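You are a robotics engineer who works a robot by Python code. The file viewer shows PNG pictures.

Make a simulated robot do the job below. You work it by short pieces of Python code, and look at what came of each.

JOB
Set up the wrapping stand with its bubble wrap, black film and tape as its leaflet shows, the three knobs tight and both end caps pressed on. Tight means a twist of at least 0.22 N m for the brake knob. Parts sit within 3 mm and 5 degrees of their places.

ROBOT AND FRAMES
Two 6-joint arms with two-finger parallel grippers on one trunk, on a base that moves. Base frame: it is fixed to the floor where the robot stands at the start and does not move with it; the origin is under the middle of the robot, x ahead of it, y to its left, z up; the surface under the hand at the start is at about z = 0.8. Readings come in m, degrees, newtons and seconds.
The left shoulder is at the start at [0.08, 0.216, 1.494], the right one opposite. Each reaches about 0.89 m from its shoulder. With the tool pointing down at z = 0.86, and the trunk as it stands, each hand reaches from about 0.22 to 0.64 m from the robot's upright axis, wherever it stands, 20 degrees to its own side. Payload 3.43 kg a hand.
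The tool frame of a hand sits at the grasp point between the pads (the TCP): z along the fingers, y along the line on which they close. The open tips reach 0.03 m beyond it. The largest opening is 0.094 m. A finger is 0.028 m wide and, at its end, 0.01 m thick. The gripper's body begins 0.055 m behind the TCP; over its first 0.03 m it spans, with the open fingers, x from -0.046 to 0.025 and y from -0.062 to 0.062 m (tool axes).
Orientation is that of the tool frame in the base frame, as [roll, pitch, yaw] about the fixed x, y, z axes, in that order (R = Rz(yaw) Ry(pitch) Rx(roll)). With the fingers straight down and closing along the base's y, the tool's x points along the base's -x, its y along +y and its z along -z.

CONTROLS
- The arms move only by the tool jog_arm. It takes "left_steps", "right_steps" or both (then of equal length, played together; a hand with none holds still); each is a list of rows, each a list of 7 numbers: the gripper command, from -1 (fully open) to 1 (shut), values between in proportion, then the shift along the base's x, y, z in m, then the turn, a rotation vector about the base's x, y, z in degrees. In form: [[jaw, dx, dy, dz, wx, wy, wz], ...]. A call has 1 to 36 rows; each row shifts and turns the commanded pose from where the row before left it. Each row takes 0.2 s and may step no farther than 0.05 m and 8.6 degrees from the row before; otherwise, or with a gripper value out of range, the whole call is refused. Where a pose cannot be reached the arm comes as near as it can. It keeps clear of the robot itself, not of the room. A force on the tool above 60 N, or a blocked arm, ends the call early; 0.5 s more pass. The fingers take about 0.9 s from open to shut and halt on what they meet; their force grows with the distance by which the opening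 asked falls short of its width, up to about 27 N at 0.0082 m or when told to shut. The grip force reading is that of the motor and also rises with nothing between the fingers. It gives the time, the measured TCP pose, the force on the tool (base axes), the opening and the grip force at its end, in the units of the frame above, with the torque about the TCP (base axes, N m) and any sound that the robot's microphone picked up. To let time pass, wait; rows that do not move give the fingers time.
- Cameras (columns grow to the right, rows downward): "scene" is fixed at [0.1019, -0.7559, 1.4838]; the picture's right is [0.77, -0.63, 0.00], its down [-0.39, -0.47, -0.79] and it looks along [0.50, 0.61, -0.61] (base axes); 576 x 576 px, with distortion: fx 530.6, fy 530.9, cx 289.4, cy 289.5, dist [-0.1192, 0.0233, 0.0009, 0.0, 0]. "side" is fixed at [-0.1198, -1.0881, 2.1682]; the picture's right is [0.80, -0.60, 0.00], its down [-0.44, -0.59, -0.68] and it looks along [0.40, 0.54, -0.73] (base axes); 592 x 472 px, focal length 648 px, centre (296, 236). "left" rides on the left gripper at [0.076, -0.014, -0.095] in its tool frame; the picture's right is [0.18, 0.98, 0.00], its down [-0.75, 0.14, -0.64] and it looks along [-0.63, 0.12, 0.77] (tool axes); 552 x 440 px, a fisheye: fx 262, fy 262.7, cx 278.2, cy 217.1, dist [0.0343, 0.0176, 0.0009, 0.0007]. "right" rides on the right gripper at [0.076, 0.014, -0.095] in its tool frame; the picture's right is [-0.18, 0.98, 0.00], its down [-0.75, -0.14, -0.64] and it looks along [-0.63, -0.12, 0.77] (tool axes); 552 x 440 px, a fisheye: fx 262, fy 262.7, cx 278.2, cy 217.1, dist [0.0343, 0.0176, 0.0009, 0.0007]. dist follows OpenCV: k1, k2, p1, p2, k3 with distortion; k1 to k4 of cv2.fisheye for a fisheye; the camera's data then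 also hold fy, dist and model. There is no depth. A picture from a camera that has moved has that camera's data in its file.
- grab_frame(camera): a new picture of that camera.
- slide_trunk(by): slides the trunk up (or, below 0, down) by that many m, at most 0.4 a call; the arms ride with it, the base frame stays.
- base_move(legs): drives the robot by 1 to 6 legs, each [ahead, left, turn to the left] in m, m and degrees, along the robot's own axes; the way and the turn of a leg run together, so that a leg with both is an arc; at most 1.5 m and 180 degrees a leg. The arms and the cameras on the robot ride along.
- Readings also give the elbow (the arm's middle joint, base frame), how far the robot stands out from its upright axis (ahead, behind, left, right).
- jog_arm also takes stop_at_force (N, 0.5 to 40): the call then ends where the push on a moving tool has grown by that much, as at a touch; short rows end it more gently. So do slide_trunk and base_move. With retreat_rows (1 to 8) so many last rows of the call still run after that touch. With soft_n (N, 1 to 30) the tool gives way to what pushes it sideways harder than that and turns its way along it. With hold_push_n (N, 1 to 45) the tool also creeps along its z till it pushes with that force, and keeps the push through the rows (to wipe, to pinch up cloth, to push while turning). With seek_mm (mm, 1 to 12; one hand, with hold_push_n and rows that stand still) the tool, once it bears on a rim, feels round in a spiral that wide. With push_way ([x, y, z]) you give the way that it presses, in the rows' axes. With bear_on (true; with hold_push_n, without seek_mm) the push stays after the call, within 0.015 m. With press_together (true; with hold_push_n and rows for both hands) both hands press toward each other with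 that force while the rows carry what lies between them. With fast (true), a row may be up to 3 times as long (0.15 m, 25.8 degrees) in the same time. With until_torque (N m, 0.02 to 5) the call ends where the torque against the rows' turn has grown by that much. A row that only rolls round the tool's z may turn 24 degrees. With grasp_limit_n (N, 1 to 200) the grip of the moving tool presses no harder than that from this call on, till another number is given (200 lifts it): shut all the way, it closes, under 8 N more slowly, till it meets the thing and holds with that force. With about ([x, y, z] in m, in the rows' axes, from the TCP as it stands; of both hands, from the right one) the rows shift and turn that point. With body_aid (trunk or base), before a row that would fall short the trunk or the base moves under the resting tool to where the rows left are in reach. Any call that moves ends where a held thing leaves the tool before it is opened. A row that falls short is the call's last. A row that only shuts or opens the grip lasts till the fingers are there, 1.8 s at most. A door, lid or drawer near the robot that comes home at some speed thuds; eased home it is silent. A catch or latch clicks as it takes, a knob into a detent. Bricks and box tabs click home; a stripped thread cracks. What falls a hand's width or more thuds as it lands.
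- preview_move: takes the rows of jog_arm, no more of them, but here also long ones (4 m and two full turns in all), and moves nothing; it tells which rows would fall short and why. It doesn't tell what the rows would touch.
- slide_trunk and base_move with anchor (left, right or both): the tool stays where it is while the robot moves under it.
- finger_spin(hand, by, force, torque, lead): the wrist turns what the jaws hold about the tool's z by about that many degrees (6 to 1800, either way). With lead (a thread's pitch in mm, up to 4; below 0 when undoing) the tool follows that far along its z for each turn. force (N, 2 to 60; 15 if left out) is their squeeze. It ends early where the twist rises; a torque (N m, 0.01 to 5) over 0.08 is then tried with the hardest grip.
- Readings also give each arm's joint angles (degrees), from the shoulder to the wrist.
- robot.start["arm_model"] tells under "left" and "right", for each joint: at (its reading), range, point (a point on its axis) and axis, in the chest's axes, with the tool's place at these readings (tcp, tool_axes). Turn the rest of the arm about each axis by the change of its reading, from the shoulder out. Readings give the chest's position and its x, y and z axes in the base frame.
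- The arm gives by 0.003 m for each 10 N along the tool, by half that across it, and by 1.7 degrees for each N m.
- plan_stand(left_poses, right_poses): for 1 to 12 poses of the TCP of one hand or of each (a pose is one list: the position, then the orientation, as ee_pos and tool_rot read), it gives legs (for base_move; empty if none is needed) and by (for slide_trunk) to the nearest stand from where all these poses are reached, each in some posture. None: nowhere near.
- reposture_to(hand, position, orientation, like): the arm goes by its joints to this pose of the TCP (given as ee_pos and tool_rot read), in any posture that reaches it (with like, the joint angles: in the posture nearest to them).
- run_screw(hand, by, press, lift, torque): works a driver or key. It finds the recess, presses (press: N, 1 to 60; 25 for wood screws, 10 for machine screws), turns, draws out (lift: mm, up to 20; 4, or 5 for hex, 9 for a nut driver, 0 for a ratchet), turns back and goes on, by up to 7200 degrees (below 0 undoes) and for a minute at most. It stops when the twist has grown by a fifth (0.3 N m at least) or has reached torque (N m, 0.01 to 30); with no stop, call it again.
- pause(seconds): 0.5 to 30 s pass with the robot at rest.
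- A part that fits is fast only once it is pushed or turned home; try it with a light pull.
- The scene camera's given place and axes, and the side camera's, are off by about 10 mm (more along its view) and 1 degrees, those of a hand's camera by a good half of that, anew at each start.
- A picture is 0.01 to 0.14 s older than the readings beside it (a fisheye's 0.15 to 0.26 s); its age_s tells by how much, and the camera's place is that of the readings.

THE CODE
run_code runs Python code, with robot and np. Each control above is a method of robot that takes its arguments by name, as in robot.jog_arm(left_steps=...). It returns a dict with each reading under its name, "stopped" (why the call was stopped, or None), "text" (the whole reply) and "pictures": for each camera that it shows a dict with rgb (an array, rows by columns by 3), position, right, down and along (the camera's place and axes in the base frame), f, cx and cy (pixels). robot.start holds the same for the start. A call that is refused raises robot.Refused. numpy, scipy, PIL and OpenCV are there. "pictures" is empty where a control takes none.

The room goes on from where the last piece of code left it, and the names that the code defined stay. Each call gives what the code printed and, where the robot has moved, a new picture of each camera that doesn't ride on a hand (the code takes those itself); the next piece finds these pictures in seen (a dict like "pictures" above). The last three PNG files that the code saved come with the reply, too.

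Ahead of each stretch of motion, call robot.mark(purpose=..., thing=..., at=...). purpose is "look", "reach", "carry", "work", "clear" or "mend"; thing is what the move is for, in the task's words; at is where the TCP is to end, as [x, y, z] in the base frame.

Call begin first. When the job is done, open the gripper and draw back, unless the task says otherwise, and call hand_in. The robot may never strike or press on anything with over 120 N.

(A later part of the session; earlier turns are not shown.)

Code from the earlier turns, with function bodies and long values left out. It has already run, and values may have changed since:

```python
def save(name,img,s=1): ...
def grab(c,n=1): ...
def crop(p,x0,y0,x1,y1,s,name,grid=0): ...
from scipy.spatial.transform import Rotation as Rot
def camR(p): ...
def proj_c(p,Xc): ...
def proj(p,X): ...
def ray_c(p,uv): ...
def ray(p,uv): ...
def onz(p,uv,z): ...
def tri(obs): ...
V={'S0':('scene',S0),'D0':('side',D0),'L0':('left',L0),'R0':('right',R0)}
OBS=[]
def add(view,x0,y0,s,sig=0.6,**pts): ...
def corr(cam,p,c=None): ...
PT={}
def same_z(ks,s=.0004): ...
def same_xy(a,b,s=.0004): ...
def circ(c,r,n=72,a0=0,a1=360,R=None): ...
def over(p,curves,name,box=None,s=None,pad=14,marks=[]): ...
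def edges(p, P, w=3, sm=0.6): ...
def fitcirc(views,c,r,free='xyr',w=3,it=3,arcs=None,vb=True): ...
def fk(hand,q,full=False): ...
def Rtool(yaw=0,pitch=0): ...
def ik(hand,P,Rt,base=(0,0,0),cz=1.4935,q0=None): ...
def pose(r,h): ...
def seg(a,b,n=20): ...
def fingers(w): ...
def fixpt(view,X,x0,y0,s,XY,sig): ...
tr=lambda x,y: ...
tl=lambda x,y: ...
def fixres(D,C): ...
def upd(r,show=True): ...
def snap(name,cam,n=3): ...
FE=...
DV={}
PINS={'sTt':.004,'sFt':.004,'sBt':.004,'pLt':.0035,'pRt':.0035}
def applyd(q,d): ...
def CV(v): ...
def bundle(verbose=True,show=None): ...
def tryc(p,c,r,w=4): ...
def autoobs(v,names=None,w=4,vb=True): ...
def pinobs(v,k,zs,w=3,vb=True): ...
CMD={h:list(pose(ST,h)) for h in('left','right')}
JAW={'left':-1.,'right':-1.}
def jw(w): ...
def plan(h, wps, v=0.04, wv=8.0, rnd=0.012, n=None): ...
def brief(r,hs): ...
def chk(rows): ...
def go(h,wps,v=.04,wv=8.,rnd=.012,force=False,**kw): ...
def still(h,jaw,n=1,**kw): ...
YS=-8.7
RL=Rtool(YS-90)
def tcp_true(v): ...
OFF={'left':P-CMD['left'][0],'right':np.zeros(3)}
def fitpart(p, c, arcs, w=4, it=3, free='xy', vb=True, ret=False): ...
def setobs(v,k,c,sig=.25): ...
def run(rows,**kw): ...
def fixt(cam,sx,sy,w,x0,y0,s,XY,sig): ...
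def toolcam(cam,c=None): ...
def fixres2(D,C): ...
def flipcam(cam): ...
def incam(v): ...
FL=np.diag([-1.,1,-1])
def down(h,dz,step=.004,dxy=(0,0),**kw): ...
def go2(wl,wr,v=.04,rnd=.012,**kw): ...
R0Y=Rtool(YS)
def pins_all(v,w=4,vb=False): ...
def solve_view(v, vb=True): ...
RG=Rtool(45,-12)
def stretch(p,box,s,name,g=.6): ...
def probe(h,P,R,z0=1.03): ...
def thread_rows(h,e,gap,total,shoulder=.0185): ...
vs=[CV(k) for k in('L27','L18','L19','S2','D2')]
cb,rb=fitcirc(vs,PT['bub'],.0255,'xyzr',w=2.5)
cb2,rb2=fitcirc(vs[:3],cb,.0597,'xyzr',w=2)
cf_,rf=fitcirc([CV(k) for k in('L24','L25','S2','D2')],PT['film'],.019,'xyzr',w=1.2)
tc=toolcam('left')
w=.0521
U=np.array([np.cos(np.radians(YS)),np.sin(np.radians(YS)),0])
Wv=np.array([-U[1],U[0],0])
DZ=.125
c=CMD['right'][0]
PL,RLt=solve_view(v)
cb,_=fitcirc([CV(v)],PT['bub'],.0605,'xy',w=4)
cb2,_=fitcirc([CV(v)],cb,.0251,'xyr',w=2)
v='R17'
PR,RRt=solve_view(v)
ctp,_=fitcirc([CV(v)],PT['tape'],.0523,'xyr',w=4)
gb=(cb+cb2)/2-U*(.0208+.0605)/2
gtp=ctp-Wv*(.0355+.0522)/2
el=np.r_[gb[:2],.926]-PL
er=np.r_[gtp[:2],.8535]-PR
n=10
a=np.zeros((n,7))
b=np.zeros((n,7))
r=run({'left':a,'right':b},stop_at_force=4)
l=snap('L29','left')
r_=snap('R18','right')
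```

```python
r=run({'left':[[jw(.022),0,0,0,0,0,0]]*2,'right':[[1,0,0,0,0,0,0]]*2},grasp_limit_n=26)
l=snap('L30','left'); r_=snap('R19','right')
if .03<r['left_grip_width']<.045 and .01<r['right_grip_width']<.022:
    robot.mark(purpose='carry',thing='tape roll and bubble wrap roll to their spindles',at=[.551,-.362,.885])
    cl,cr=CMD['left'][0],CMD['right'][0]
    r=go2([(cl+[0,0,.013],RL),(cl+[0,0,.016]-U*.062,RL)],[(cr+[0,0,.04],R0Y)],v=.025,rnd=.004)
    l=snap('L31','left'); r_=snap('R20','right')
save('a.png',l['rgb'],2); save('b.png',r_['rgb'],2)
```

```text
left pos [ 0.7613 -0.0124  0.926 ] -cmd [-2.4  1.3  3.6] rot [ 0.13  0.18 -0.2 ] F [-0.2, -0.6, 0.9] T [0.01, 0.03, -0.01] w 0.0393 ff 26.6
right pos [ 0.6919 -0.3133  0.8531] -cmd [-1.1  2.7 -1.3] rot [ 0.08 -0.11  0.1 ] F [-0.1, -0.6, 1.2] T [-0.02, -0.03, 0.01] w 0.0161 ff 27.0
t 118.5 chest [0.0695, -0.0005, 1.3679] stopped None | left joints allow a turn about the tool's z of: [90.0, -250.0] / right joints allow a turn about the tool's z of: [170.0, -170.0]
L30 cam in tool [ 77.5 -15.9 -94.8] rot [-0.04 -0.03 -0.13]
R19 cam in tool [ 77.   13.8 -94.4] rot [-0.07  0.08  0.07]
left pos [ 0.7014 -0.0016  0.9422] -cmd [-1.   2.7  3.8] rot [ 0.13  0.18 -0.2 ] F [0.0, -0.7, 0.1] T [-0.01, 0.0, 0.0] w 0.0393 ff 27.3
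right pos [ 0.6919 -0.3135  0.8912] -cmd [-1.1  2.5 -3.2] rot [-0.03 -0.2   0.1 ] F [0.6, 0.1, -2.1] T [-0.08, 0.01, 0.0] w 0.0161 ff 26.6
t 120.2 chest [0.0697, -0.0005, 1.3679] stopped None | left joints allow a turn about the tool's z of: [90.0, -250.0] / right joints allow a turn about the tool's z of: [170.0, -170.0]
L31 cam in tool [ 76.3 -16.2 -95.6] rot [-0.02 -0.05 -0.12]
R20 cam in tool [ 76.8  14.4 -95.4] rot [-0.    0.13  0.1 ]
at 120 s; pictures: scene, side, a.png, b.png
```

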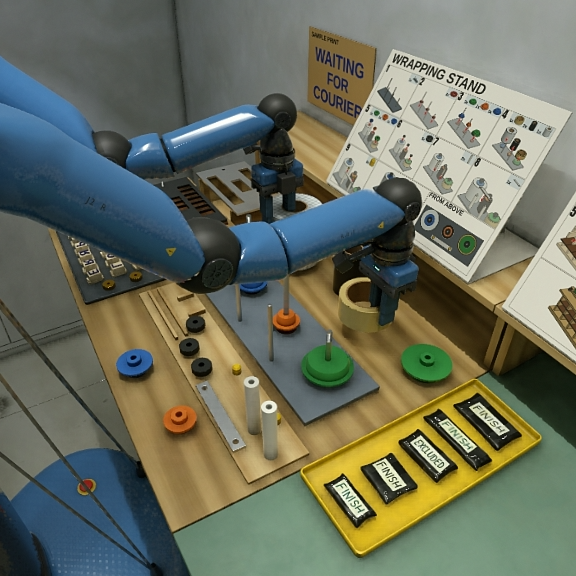

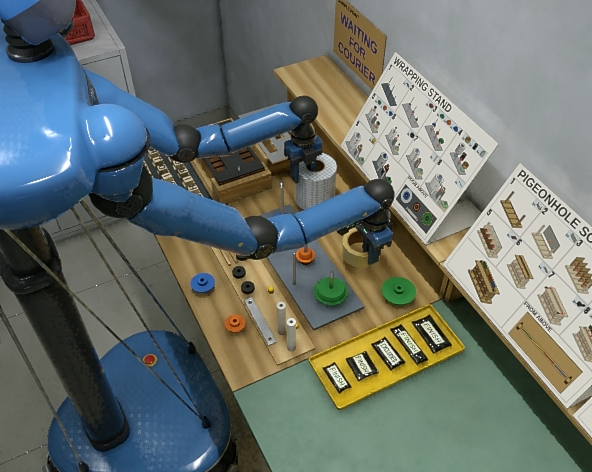

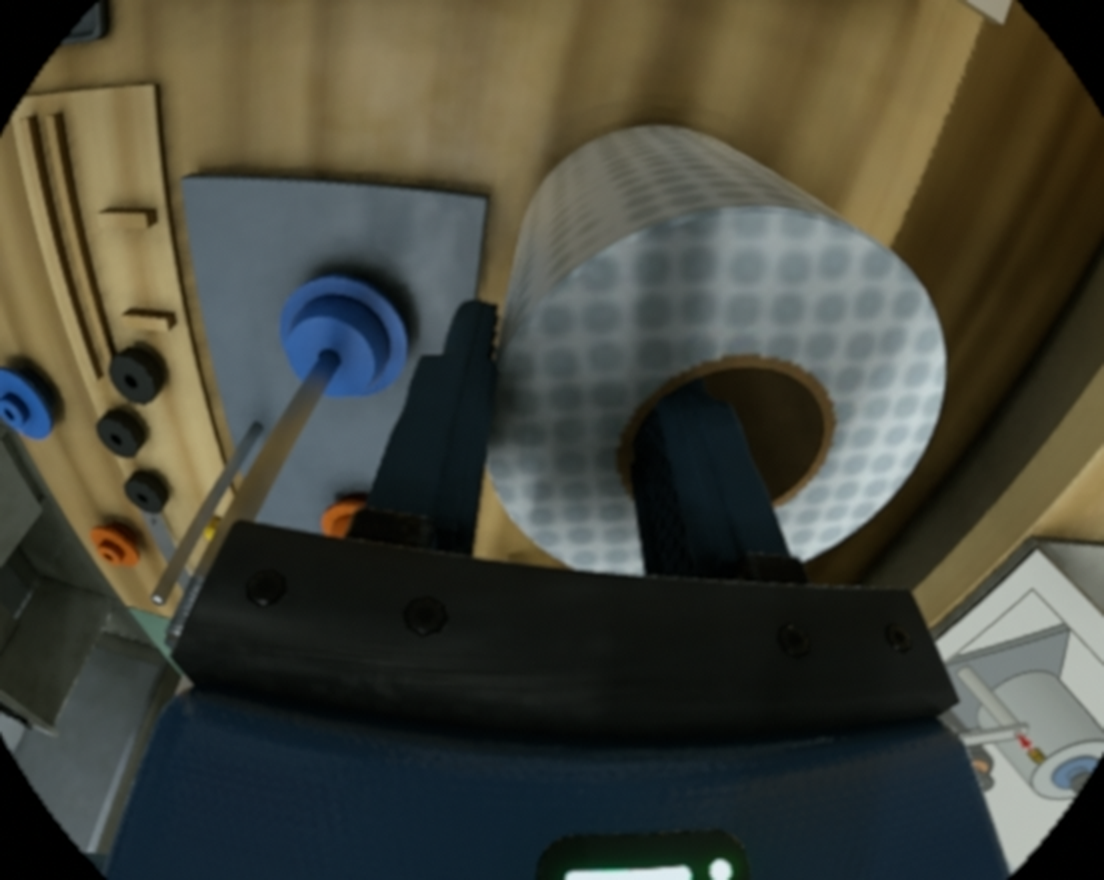

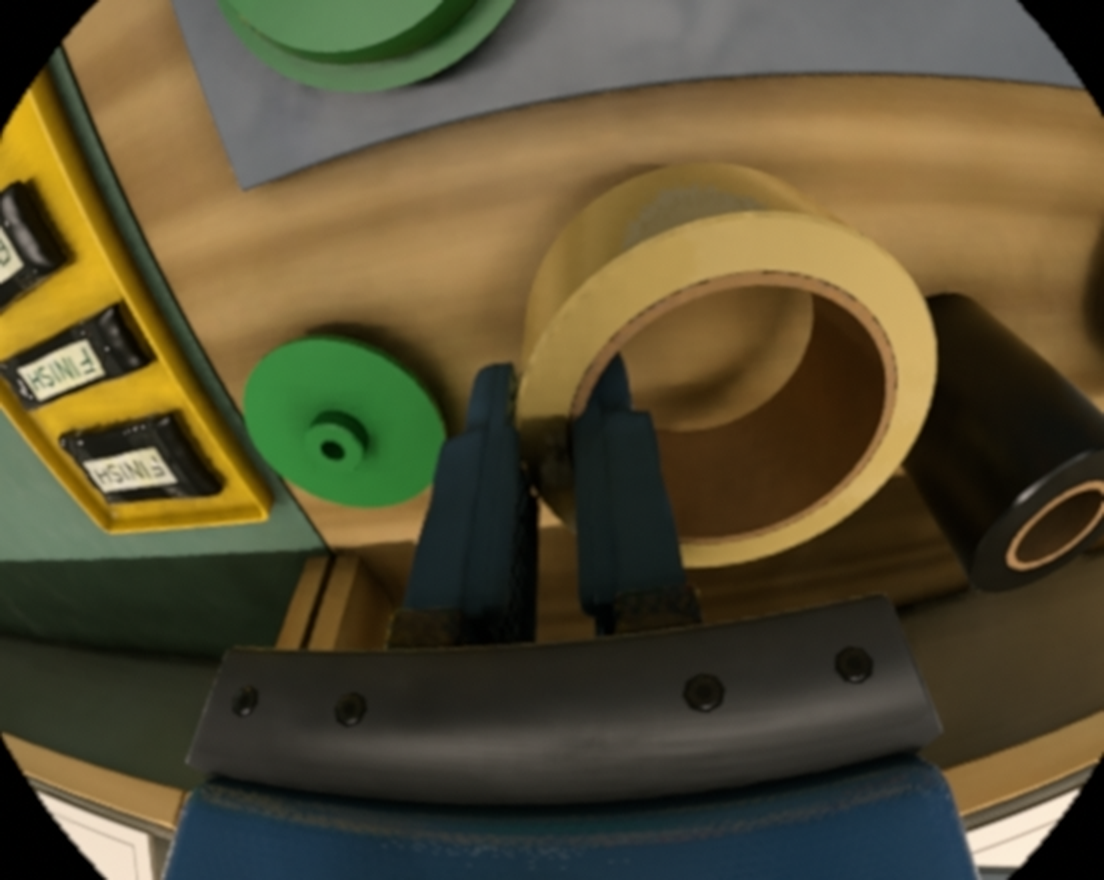

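```python
q=incam('L31'); bt=fitpart(q,[0,.0405,-.002],[(.0605,0,-90,90),(.0251,0,-100,60)],w=6,free='xyz'); bb=fitpart(q,bt-[0,0,.124],[(.0605,0,-50,50)],w=4)
over(q,[circ(bt,.0605),circ(bt,.0251),circ(bb,.0605)],'a.png')
q=incam('R20'); tt=fitpart(q,[0,.044,-.006],[(.0527,0,-40,180),(.0382,0,-20,180)],w=6,free='xyz'); tb_=fitpart(q,tt-[0,0,.048],[(.0527,0,-50,50),(.0382,0,130,220)],w=4)
over(q,[circ(tt,.0527),circ(tt,.0382),circ(tb_,.0527),circ(tb_,.0382)],'b.png')
r=robot.slide_trunk(by=.138); upd(r,False)
for h in CMD: CMD[h][0]=CMD[h][0]+[0,0,.138]
brief(r,['left','right'])
```

```text
c [-0.0007  0.0394 -0.0015] med 0.53 n 55
c [ 0.0013  0.041  -0.1255] med 0.09 n 25
a.png box (225, 48, 485, 304) s 4
c [ 0.0002  0.0447 -0.0048] med 0.22 n 70
c [ 0.0003  0.0447 -0.0528] med 0.10 n 42
b.png box (243, 66, 482, 297) s 5
left pos [ 0.7005 -0.0006  1.0796] -cmd [-1.9  3.7  3.2] rot [ 0.14  0.28 -0.2 ] F [-0.4, 0.3, -0.8] T [0.03, 0.04, 0.0] w 0.0393 ff 26.6
right pos [ 0.6909 -0.3134  1.0285] -cmd [-2.1  2.6 -3.9] rot [-0.02 -0.1   0.1 ] F [0.0, 0.2, -1.9] T [-0.06, 0.03, 0.02] w 0.0161 ff 26.8
t 122.4 chest [0.0697, -0.0004, 1.5068] stopped None |
at 122 s; pictures: scene, side, a.png, b.png
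```

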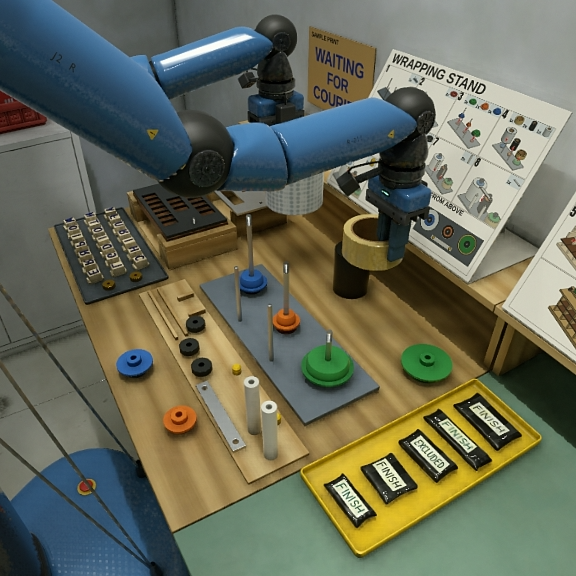

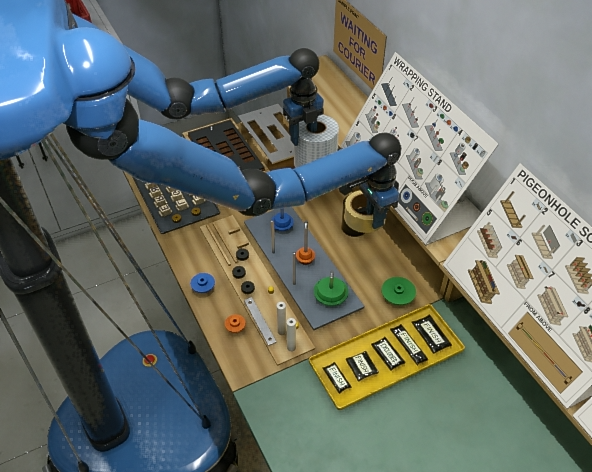

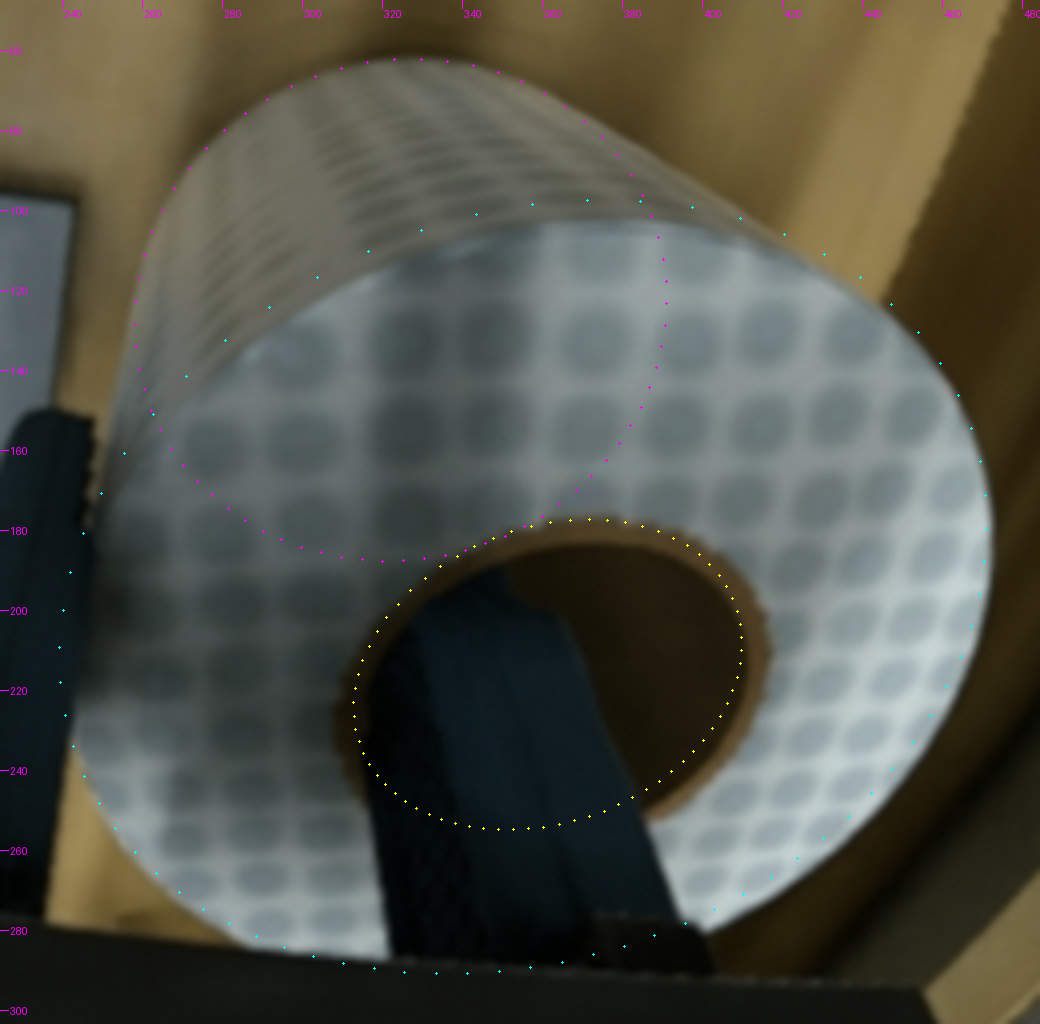

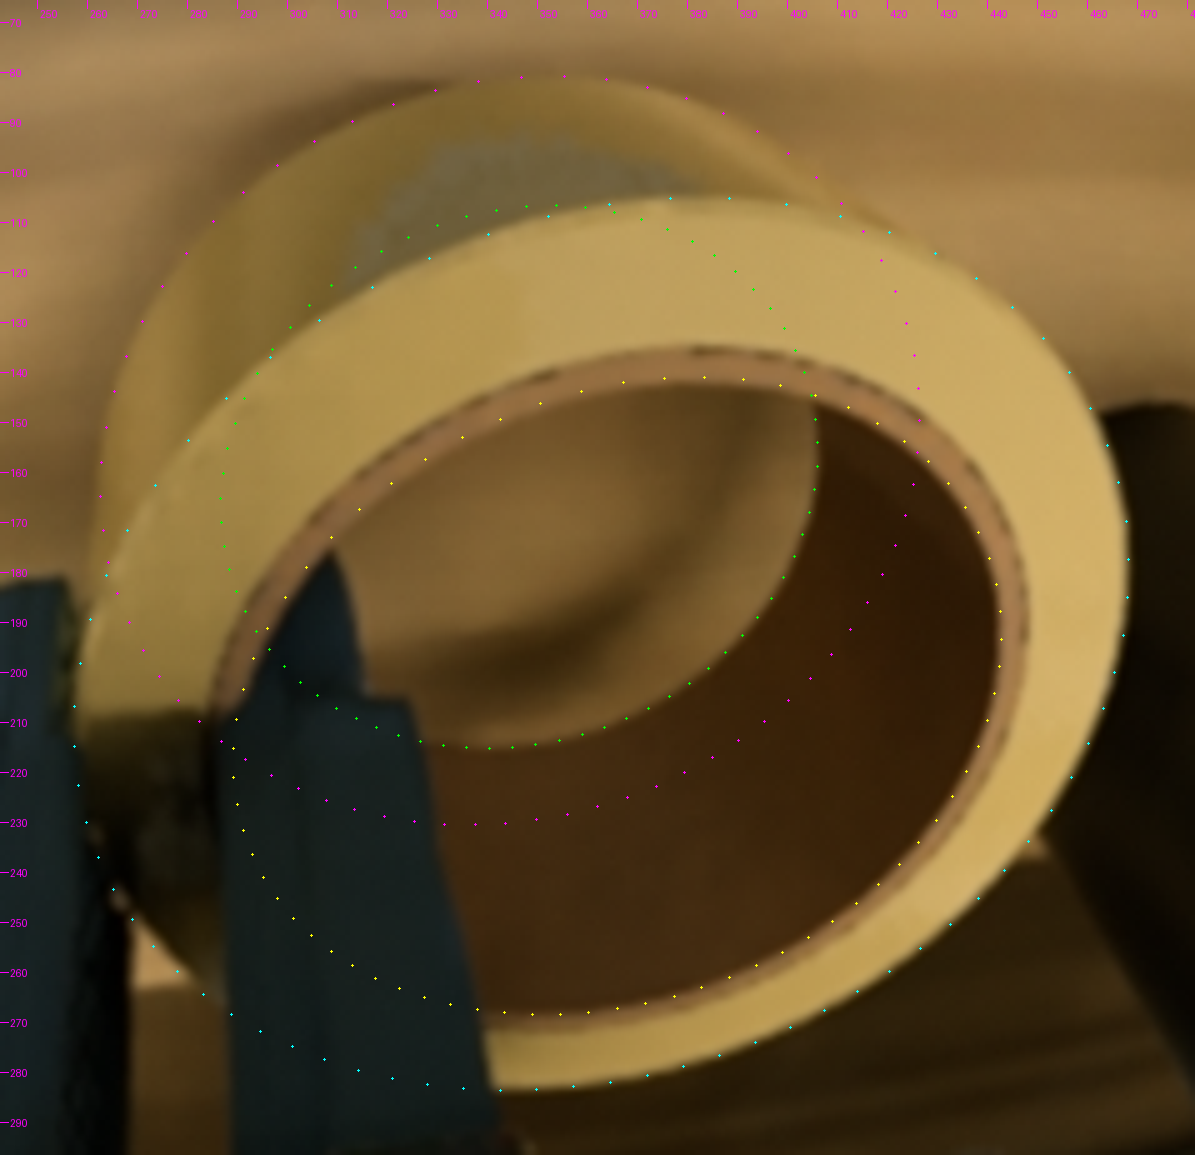

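```python
h='right'; HB=FL@np.array([.0003,.0447,-.0528]); OFF[h]=np.array([-.002,.001,-.002])
tgt=np.r_[PT['sTt'][:2],.854]-R0Y@HB
r=go(h,[(np.r_[tgt[:2],.99]-OFF[h],R0Y),(tgt-OFF[h],R0Y)],v=.035,rnd=.012)
v='R21'; l=snap(v,h)
autoobs(v,['kC','barL','barR','grUp'],w=5); pinobs(v,'sTt',[.855,.87,.885],5); pinobs(v,'pRt',[.83,.86,.89],5)
over(l,[seg(PT[k[:2]+'b'],PT[k],30) for k in PINS],'a.png',box=(0,0,552,330),s=2)
```

```text
right pos [ 0.5498 -0.3623  0.9064] -cmd [-2.5  1.5 -2.4] rot [-0.03 -0.2   0.1 ] F [0.8, 0.0, -0.6] T [-0.08, 0.0, 0.03] w 0.0161 ff 27.1
t 124.5 chest [0.0695, -0.0006, 1.5069] stopped None | right joints allow a turn about the tool's z of: [180.0, -160.0]
R21 cam in tool [ 76.5  14.3 -94.5] rot [-0.04  0.12  0.11]
R21 grUp[-6.9  1.5]
R21 sTt - - -
R21 pRt 2.0(d7.8) 2.2(d7.6) 3.2(d8.1)
a.png box (0, 0, 552, 330) s 2
at 125 s; pictures: scene, side, a.png
```

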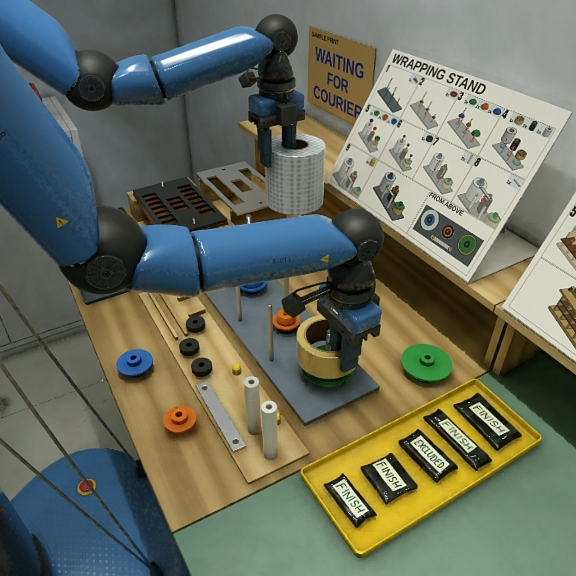

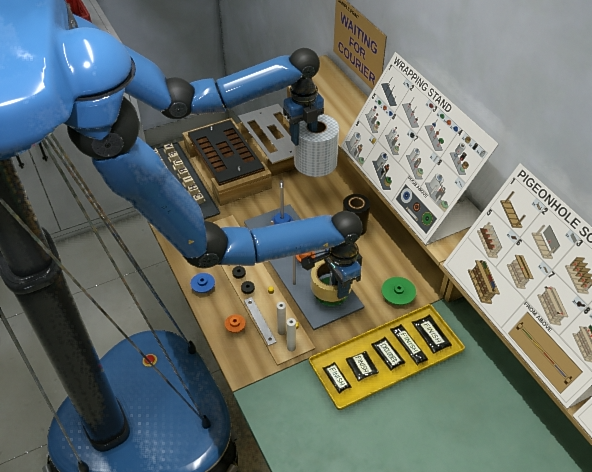

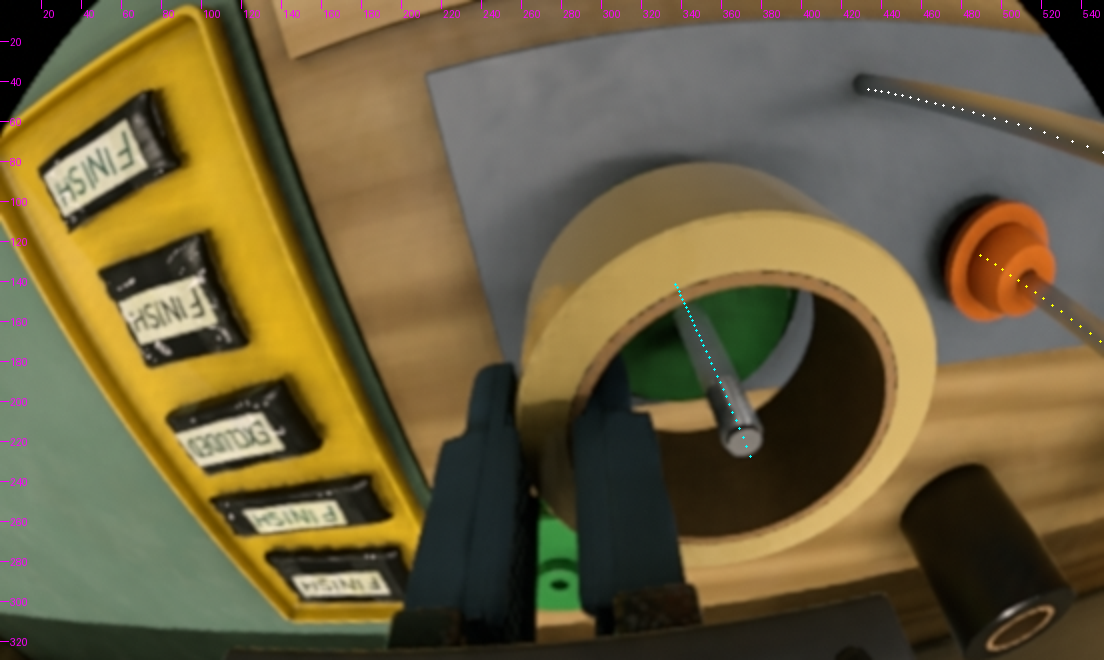

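```python
add(v,0,0,2,sig=.7,plNR=(426,74),trFR=(294,59),pRb=(862,83)); c,_=fitcirc([CV(v)],onz(CV(v),[370.5,219.5],PT['sTt'][2]),.0041,'xy',w=2); setobs(v,'sTt',c,.4)
P,R=solve_view(v); pinobs(v,'sTt',[.86,.87,.885],3); pinobs(v,'sFt',[.86,.88],3); P,R=solve_view(v); print(DV[v])
print([(o[1],np.round(proj(CV(v),PT[o[1]])[0]-o[2],1)) for o in OBS if o[0]==v])
e=np.r_[PT['sTt'][:2],.8305]-(P+R@HB); print(e)
```

```text
c [ 0.5528 -0.3196  0.9089] d 8.2 med 0.24 n 68
R21 n 5 3 rms 1.28 sd [0.26 0.26 0.29] tcp [ 0.5505 -0.363   0.9103] off [-1.8  0.8  1.5] rot [ 0.01 -0.15 -0.05]
R21 sTt - - 0.2(d10.0)
R21 sFt 0.2(d9.7) 0.2(d9.5)
R21 n 5 6 rms 1.16 sd [0.26 0.24 0.3 ] tcp [ 0.5505 -0.3631  0.9103] off [-1.8  0.7  1.5] rot [ 0.01 -0.15 -0.06]
[ 0.0013  0.0004  0.0034 -0.0001 -0.001  -0.0008]
[('grUp', array([0.2, 0.2])), ('plNR', array([ 0.1, -0.7])), ('trFR', array([-2.7, -0.8])), ('pRb', array([0.4, 0.5])), ('sTt', array([ 0. , -0.3]))]
[-0.0004  0.0003 -0.027 ]
at 125 s; pictures: none, as the robot has not moved
```

```python
j=JAW[h]
rows=[[j,e[0],e[1],-.005,0,0,0]]+[[j,0,0,-.005,0,0,0]]*3+[[j,0,0,-.0015,0,0,0]]*8
r=run({h:rows},stop_at_force=4)
v='R22'; l=snap(v,h); save('a.png',l['rgb'],2); s=snap('S6','scene',4); crop(s,280,310,380,410,10,'b.png',10)
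```

```text
right pos [ 0.5504 -0.3629  0.8831] -cmd [-1.6  0.6  1.5] rot [ 0.08 -0.11  0.1 ] F [0.5, -0.3, -0.5] T [-0.07, 0.05, -0.02] w 0.0161 ff 27.5
t 126.9 chest [0.0699, -0.0004, 1.5068] stopped stopped in row 9 (right hand): the force on the tool changed by as much as was asked; the commanded pose now lies on the row's line, as far along as the tool got | right joints allow a turn about the tool's z of: [180.0, -160.0] / stopped in row 9 (right hand): the force on the tool changed by as much as was asked; the commanded pose now lies on the row's line, as far along as the tool got
R22 cam in tool [ 75.8  15.9 -95.3] rot [-0.03  0.04  0.05]
at 127 s; pictures: scene, side, a.png, b.png
```

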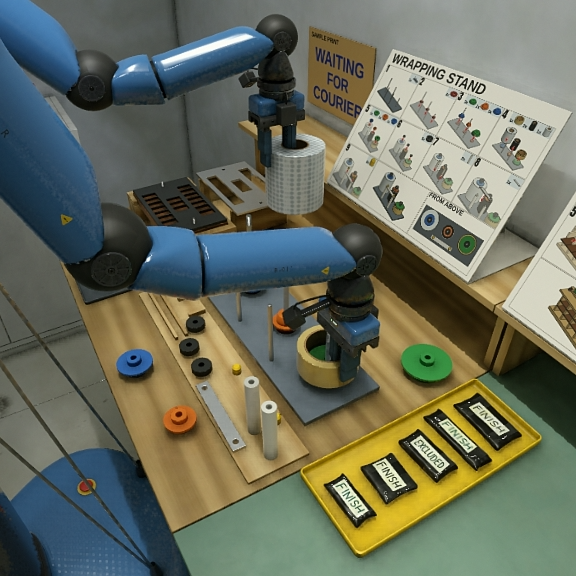

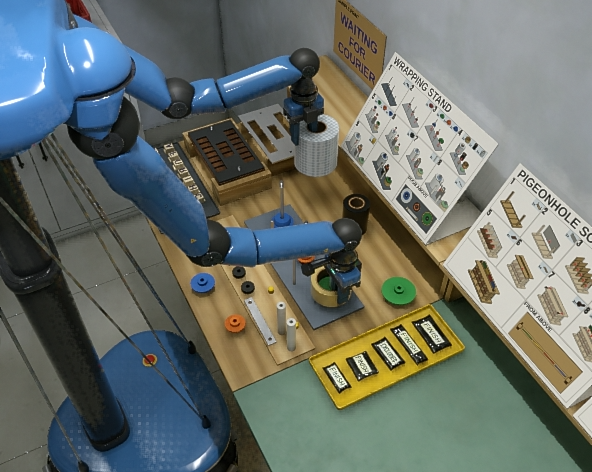

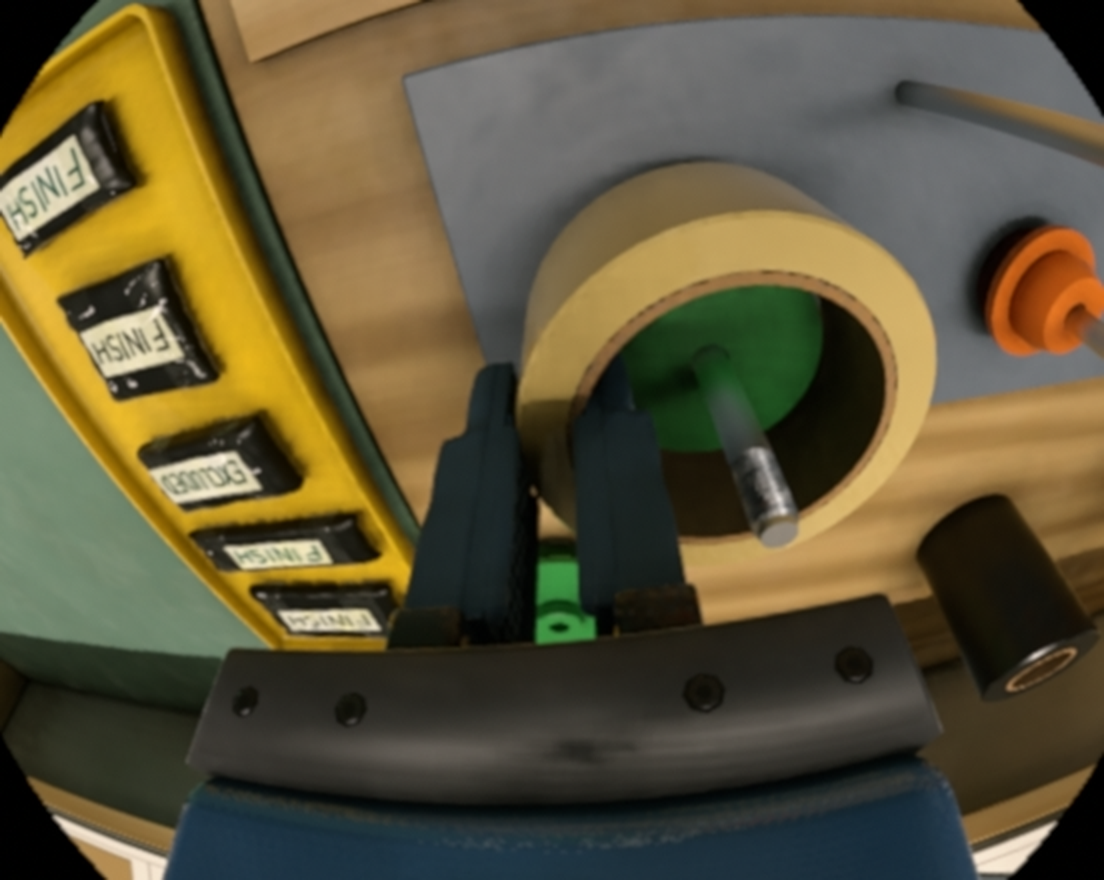

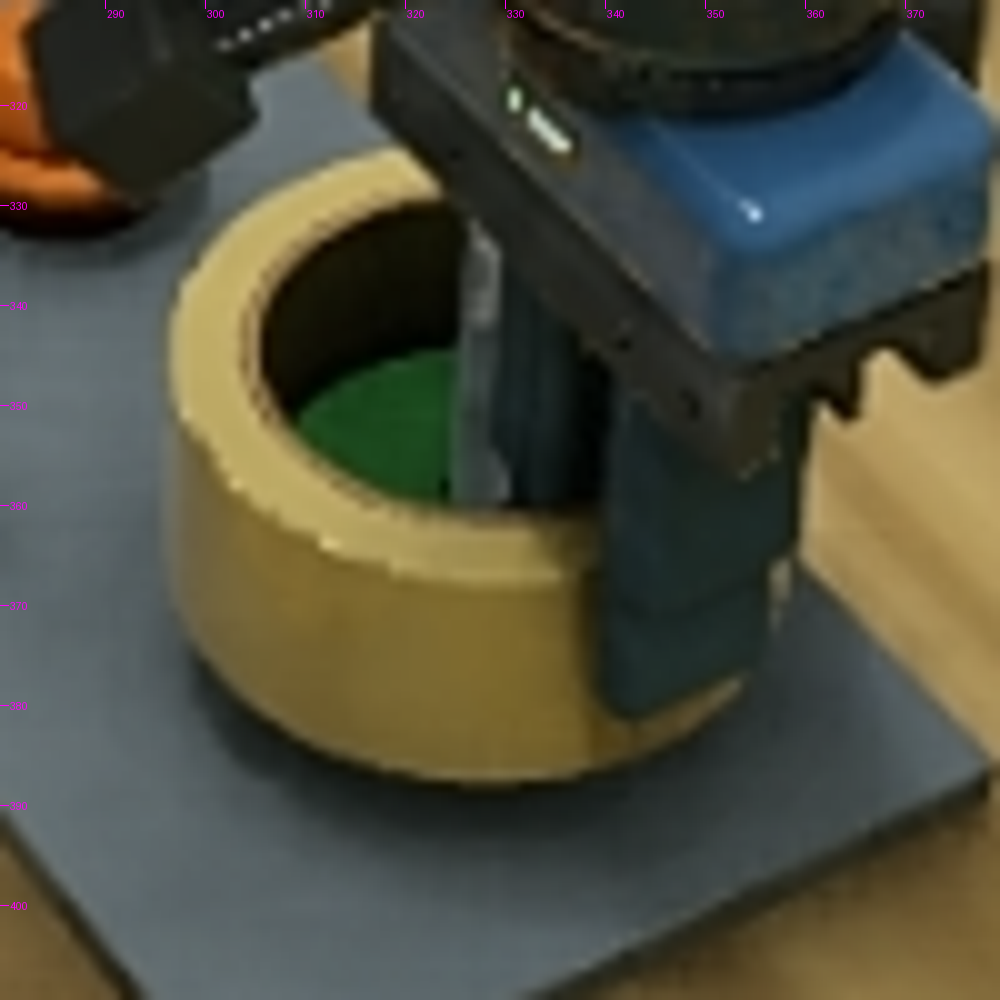

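```python
robot.mark(purpose='clear',thing='tape roll',at=[.60,-.35,.98])
r=run({'right':[[jw(.026),0,0,0,0,0,0],[jw(.032),0,0,0,0,0,0]]})
h='left'; HBb=FL@np.array([.0013,.041,-.1255]); OFF[h]=np.array([-.002,.003,.004])
ax=np.array([np.sin(np.radians(30)),np.cos(np.radians(30)),0])
def bp(off,z,al):
    R=Rot.from_rotvec(-ax*np.radians(al)).as_matrix()@RL
    return (np.r_[PT['sBt'][:2],z]+np.array([np.cos(np.radians(-8)),np.sin(np.radians(-8)),0])*off-R@HBb-OFF['left'],R)
for al in(8,10,12,14):
    wl=[bp(.105,.998,al*.3),bp(.05,.999,al*.75),bp(.004,.999,al),bp(0,.955,al*.45),bp(0,.925,0),bp(0,.875,0)]
    t=chk({'left':plan('left',wl,.03,8,.006)}); print(al,t[:200])
print(CMD['left'][0]+RL@HBb,[np.round(w[0],3) for w in wl])
```

```text
right pos [ 0.551  -0.3599  0.8828] -cmd [-1.   3.6  1.2] rot [ 0.08 -0.11  0.1 ] F [0.3, -0.6, 0.4] T [0.0, 0.01, 0.02] w 0.0326 ff 0.0
t 128.2 chest [0.0696, -0.0004, 1.5069] stopped None | right joints allow a turn about the tool's z of: [180.0, -160.0]
8 left hand would fall short: row 6, 7 (row 6: joint 5 at its end (1 is at the shoulder); short by 0.01 m and 0.0 degrees; another posture of the arm reaches the last pose; with body_aid the robot looks
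10 every row is in reach
12 every row is in reach
14 every row is in reach
[ 0.7427 -0.0118  0.9509] [array([ 0.657, -0.048,  1.116]), array([ 0.591, -0.034,  1.111]), array([ 0.539, -0.024,  1.107]), array([ 0.549, -0.032,  1.071]), array([ 0.561, -0.038,  1.046]), array([ 0.561, -0.038,  0.996])]
at 128 s; pictures: scene, side
```

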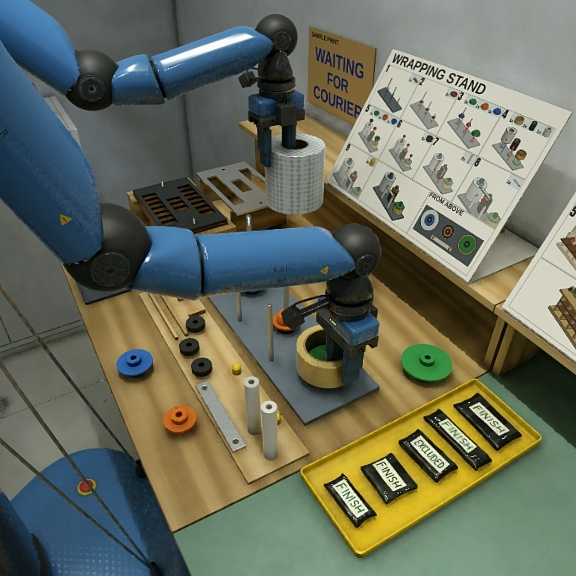

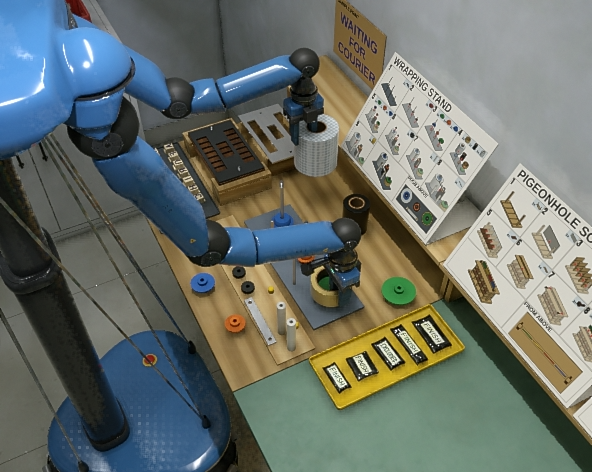

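```python
al=11
wl=[bp(.105,1.0,al*.3),bp(.05,1.001,al*.75),bp(.002,1.001,al),bp(-.001,.955,al*.45),bp(-.002,.925,0),bp(-.002,.897,0)]
robot.mark(purpose='carry',thing='bubble wrap roll to its spindle',at=[.559,-.037,.956])
cr=CMD['right'][0]
r=go2(wl,[(cr+[0,0,.075],R0Y),([.62,-.35,.975],R0Y)],v=.025,rnd=.006)
v='L32'; l=snap(v,'left'); over(l,[seg(PT[k[:2]+'b'],PT[k],30) for k in PINS],'a.png',box=(0,0,552,330),s=2)
```

```text
left pos [ 0.5561 -0.0365  1.0227] -cmd [-2.5  1.5  4.2] rot [-0.05  0.31 -0.1 ] F [-0.1, 0.0, 0.2] T [-0.01, 0.01, 0.01] w 0.0393 ff 26.9
right pos [ 0.6186 -0.3474  0.9782] -cmd [-1.4  2.6  3.2] rot [ 0.08 -0.11  0.1 ] F [-0.2, -0.4, 0.3] T [0.0, 0.0, -0.01] w 0.0326 ff 0.1
t 131.5 chest [0.0694, -0.0005, 1.5069] stopped None | left joints allow a turn about the tool's z of: [100.0, -230.0] / right joints allow a turn about the tool's z of: [170.0, -160.0]
L32 cam in tool [ 77.6 -16.4 -95.2] rot [ 0.01 -0.05 -0.13]
a.png box (0, 0, 552, 330) s 2
at 131 s; pictures: scene, side, a.png
```

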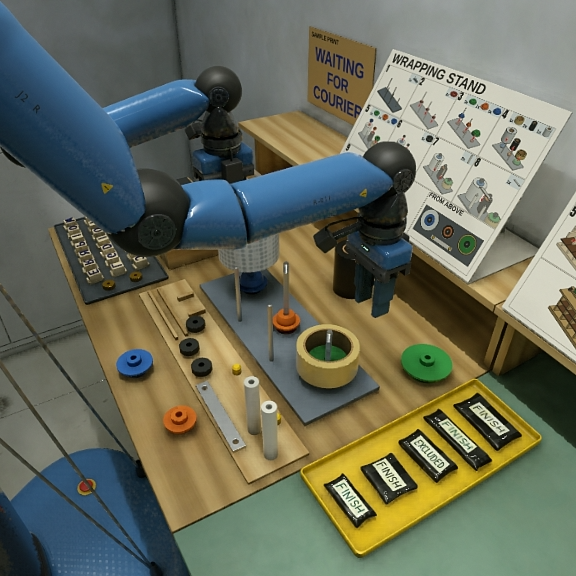

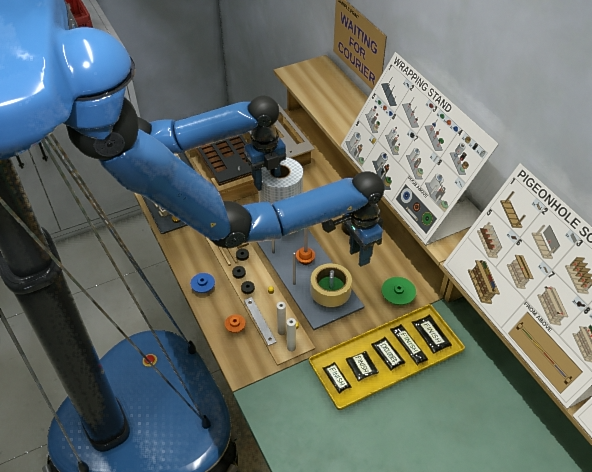

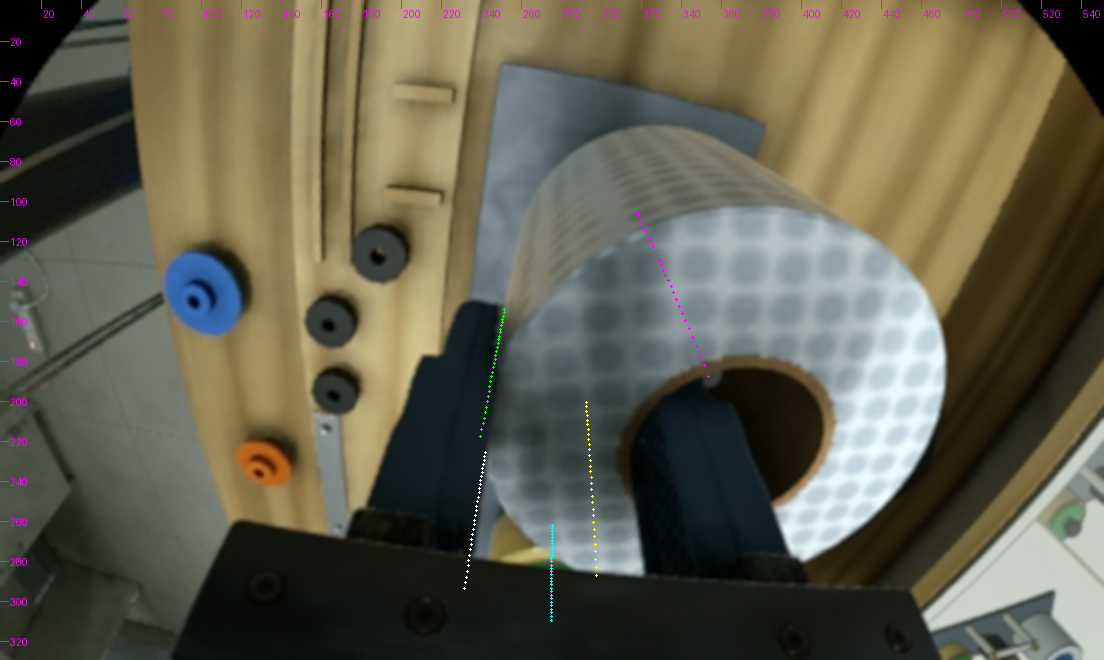

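```python
print(v)
autoobs(v,['kA','kB','kC','blueUp','orUp','barL'],w=5)
solve_view(v)
p=CV(v)
over(p,[circ(PT[k],FE[k][0]) for k in ['kA','kB','kC','blueUp','orUp','barL']]+[np.array([PT['plNL'],PT['plFL'],PT['sBt'],PT['pLt']])],'a.png',box=(0,0,552,440),s=2)
```

```text
L32
L32 kB[-0.4  0.6] kC[-0.5  0.6] blueUp[-0.3  0.4]
L32 n 3 0 rms 0.22 sd [0.58 0.58 0.65] tcp [ 0.5564 -0.0349  1.0223] off [-2.2  3.1  3.8] rot [-0.12  0.31  0.05]
a.png box (0, 0, 552, 440) s 2
at 131 s; pictures: a.png
```

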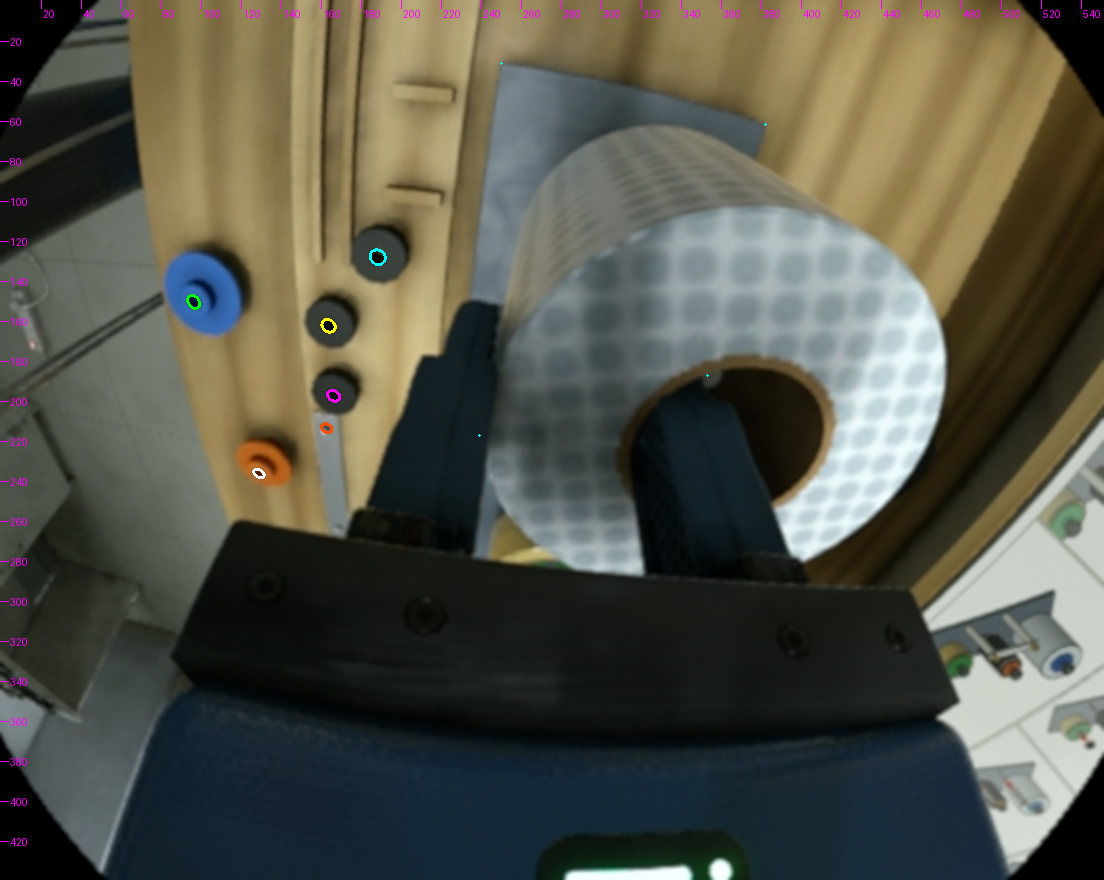

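```python
crop(p,230,10,400,90,7,'a.png',10)
crop(p,320,165,400,215,12,'b.png',10)
print(proj(p,np.array([PT['plNL'],PT['plFL'],PT['sBt']])))
```

```text
[[250.3843  31.3494]
 [382.0758  61.8397]
 [353.2799 187.2629]]
at 131 s; pictures: a.png, b.png
```

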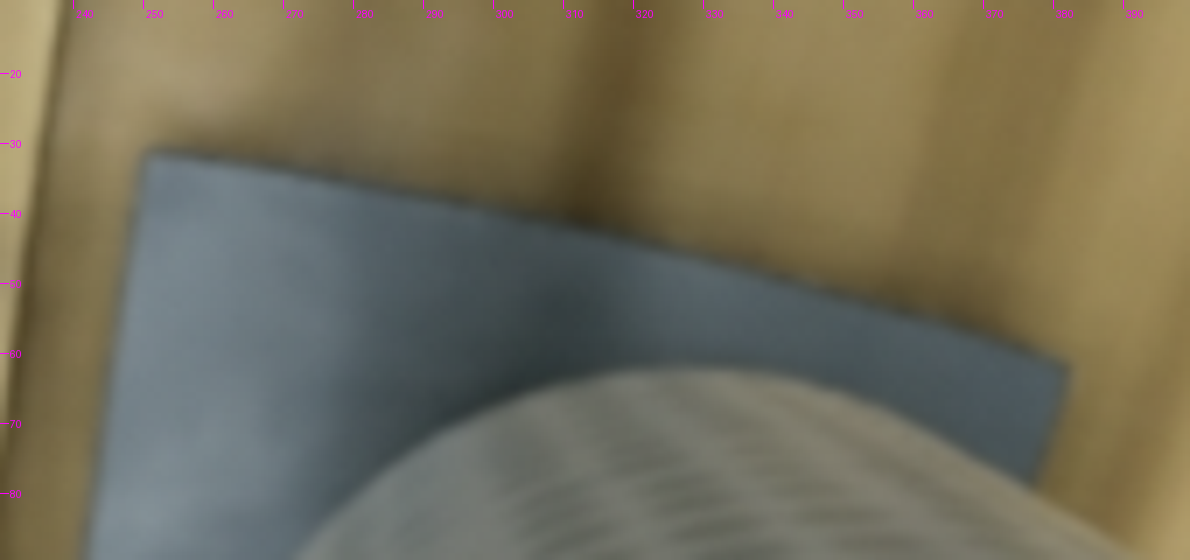

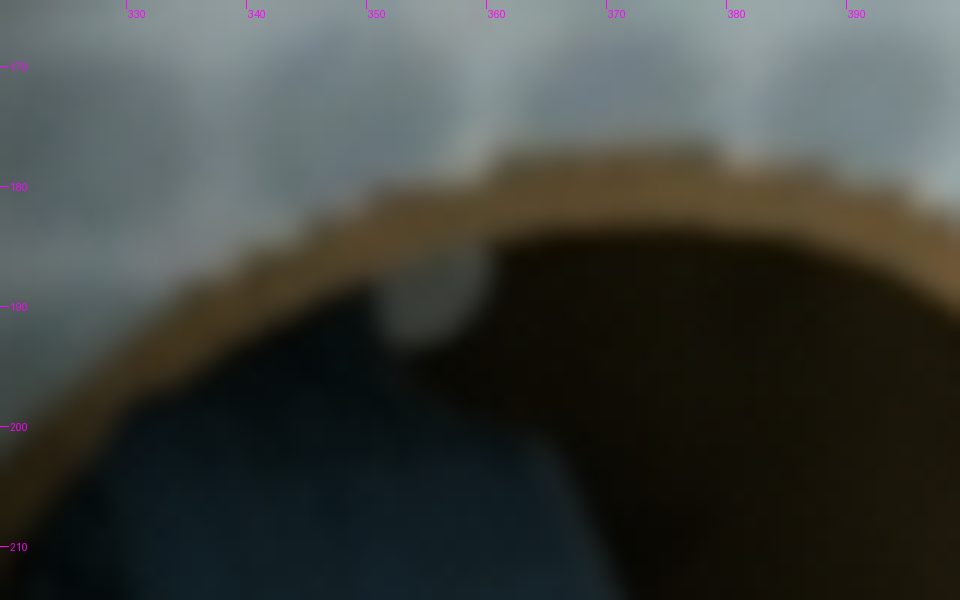

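```python
add(v,230,10,7,sig=.6,plNL=(143,149),plFL=(1071,364))
add(v,320,165,12,sig=.8,sBt=(433,278))
P,R=solve_view(v)
Bt=P+R@HBb; print('roll bottom',Bt,'rel spindle',np.round((Bt-PT['sBt'])[:2]*1e3,1),'U',round((Bt-PT['sBt'])@U*1e3,1),'W',round((Bt-PT['sBt'])@Wv*1e3,1))
print('tcp rel U',(P-PT['sBt'])@U,(P-PT['sBt'])@Wv, PT['sBb'],PT['sBt'])
q=incam(v)
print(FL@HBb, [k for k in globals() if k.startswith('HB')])
```

```text
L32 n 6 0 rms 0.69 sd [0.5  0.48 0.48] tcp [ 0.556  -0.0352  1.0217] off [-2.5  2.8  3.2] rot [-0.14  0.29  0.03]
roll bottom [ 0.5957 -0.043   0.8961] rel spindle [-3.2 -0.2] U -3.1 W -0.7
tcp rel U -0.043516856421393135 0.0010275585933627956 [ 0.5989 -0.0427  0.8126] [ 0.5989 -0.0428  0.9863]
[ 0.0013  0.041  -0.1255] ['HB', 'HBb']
at 131 s; pictures: none, as the robot has not moved
```

```python
j=JAW['left']; rows=[]
for i in range(9): rows.append([j,*((U*.0013+Wv*.0005)/9)[:2],-.0048,0,0,0])
for i in range(4): rows.append([j,*((U*.0012)/4)[:2],-.0035,0,0,0])
for i in range(5): rows.append([j,0,0,-.0022,0,0,0])
print(np.sum(rows,0),chk({'left':rows}))
robot.mark(purpose='carry',thing='bubble wrap roll',at=[0.5585,-0.0351,0.956])
r=run({'left':rows},stop_at_force=5)
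```

```text
[ 9.5745  0.0025  0.0001 -0.0682  0.      0.      0.    ] every row is in reach
left pos [ 0.561  -0.0361  0.9562] -cmd [-0.1  1.8  3.2] rot [-0.07  0.21 -0.1 ] F [-1.3, 0.2, 0.2] T [-0.07, -0.02, 0.0] w 0.0393 ff 26.3
t 135.8 chest [0.0697, -0.0025, 1.5058] stopped stopped in row 18 (left hand): the force on the tool changed by as much as was asked; the commanded pose now lies on the row's line, as far along as the tool got | left joints allow a turn about the tool's z of: [100.0, -240.0] / stopped in row 18 (left hand): the force on the tool changed by as much as was asked; the commanded pose now lies on the row's line, as far along as the tool got
at 136 s; pictures: scene, side
```

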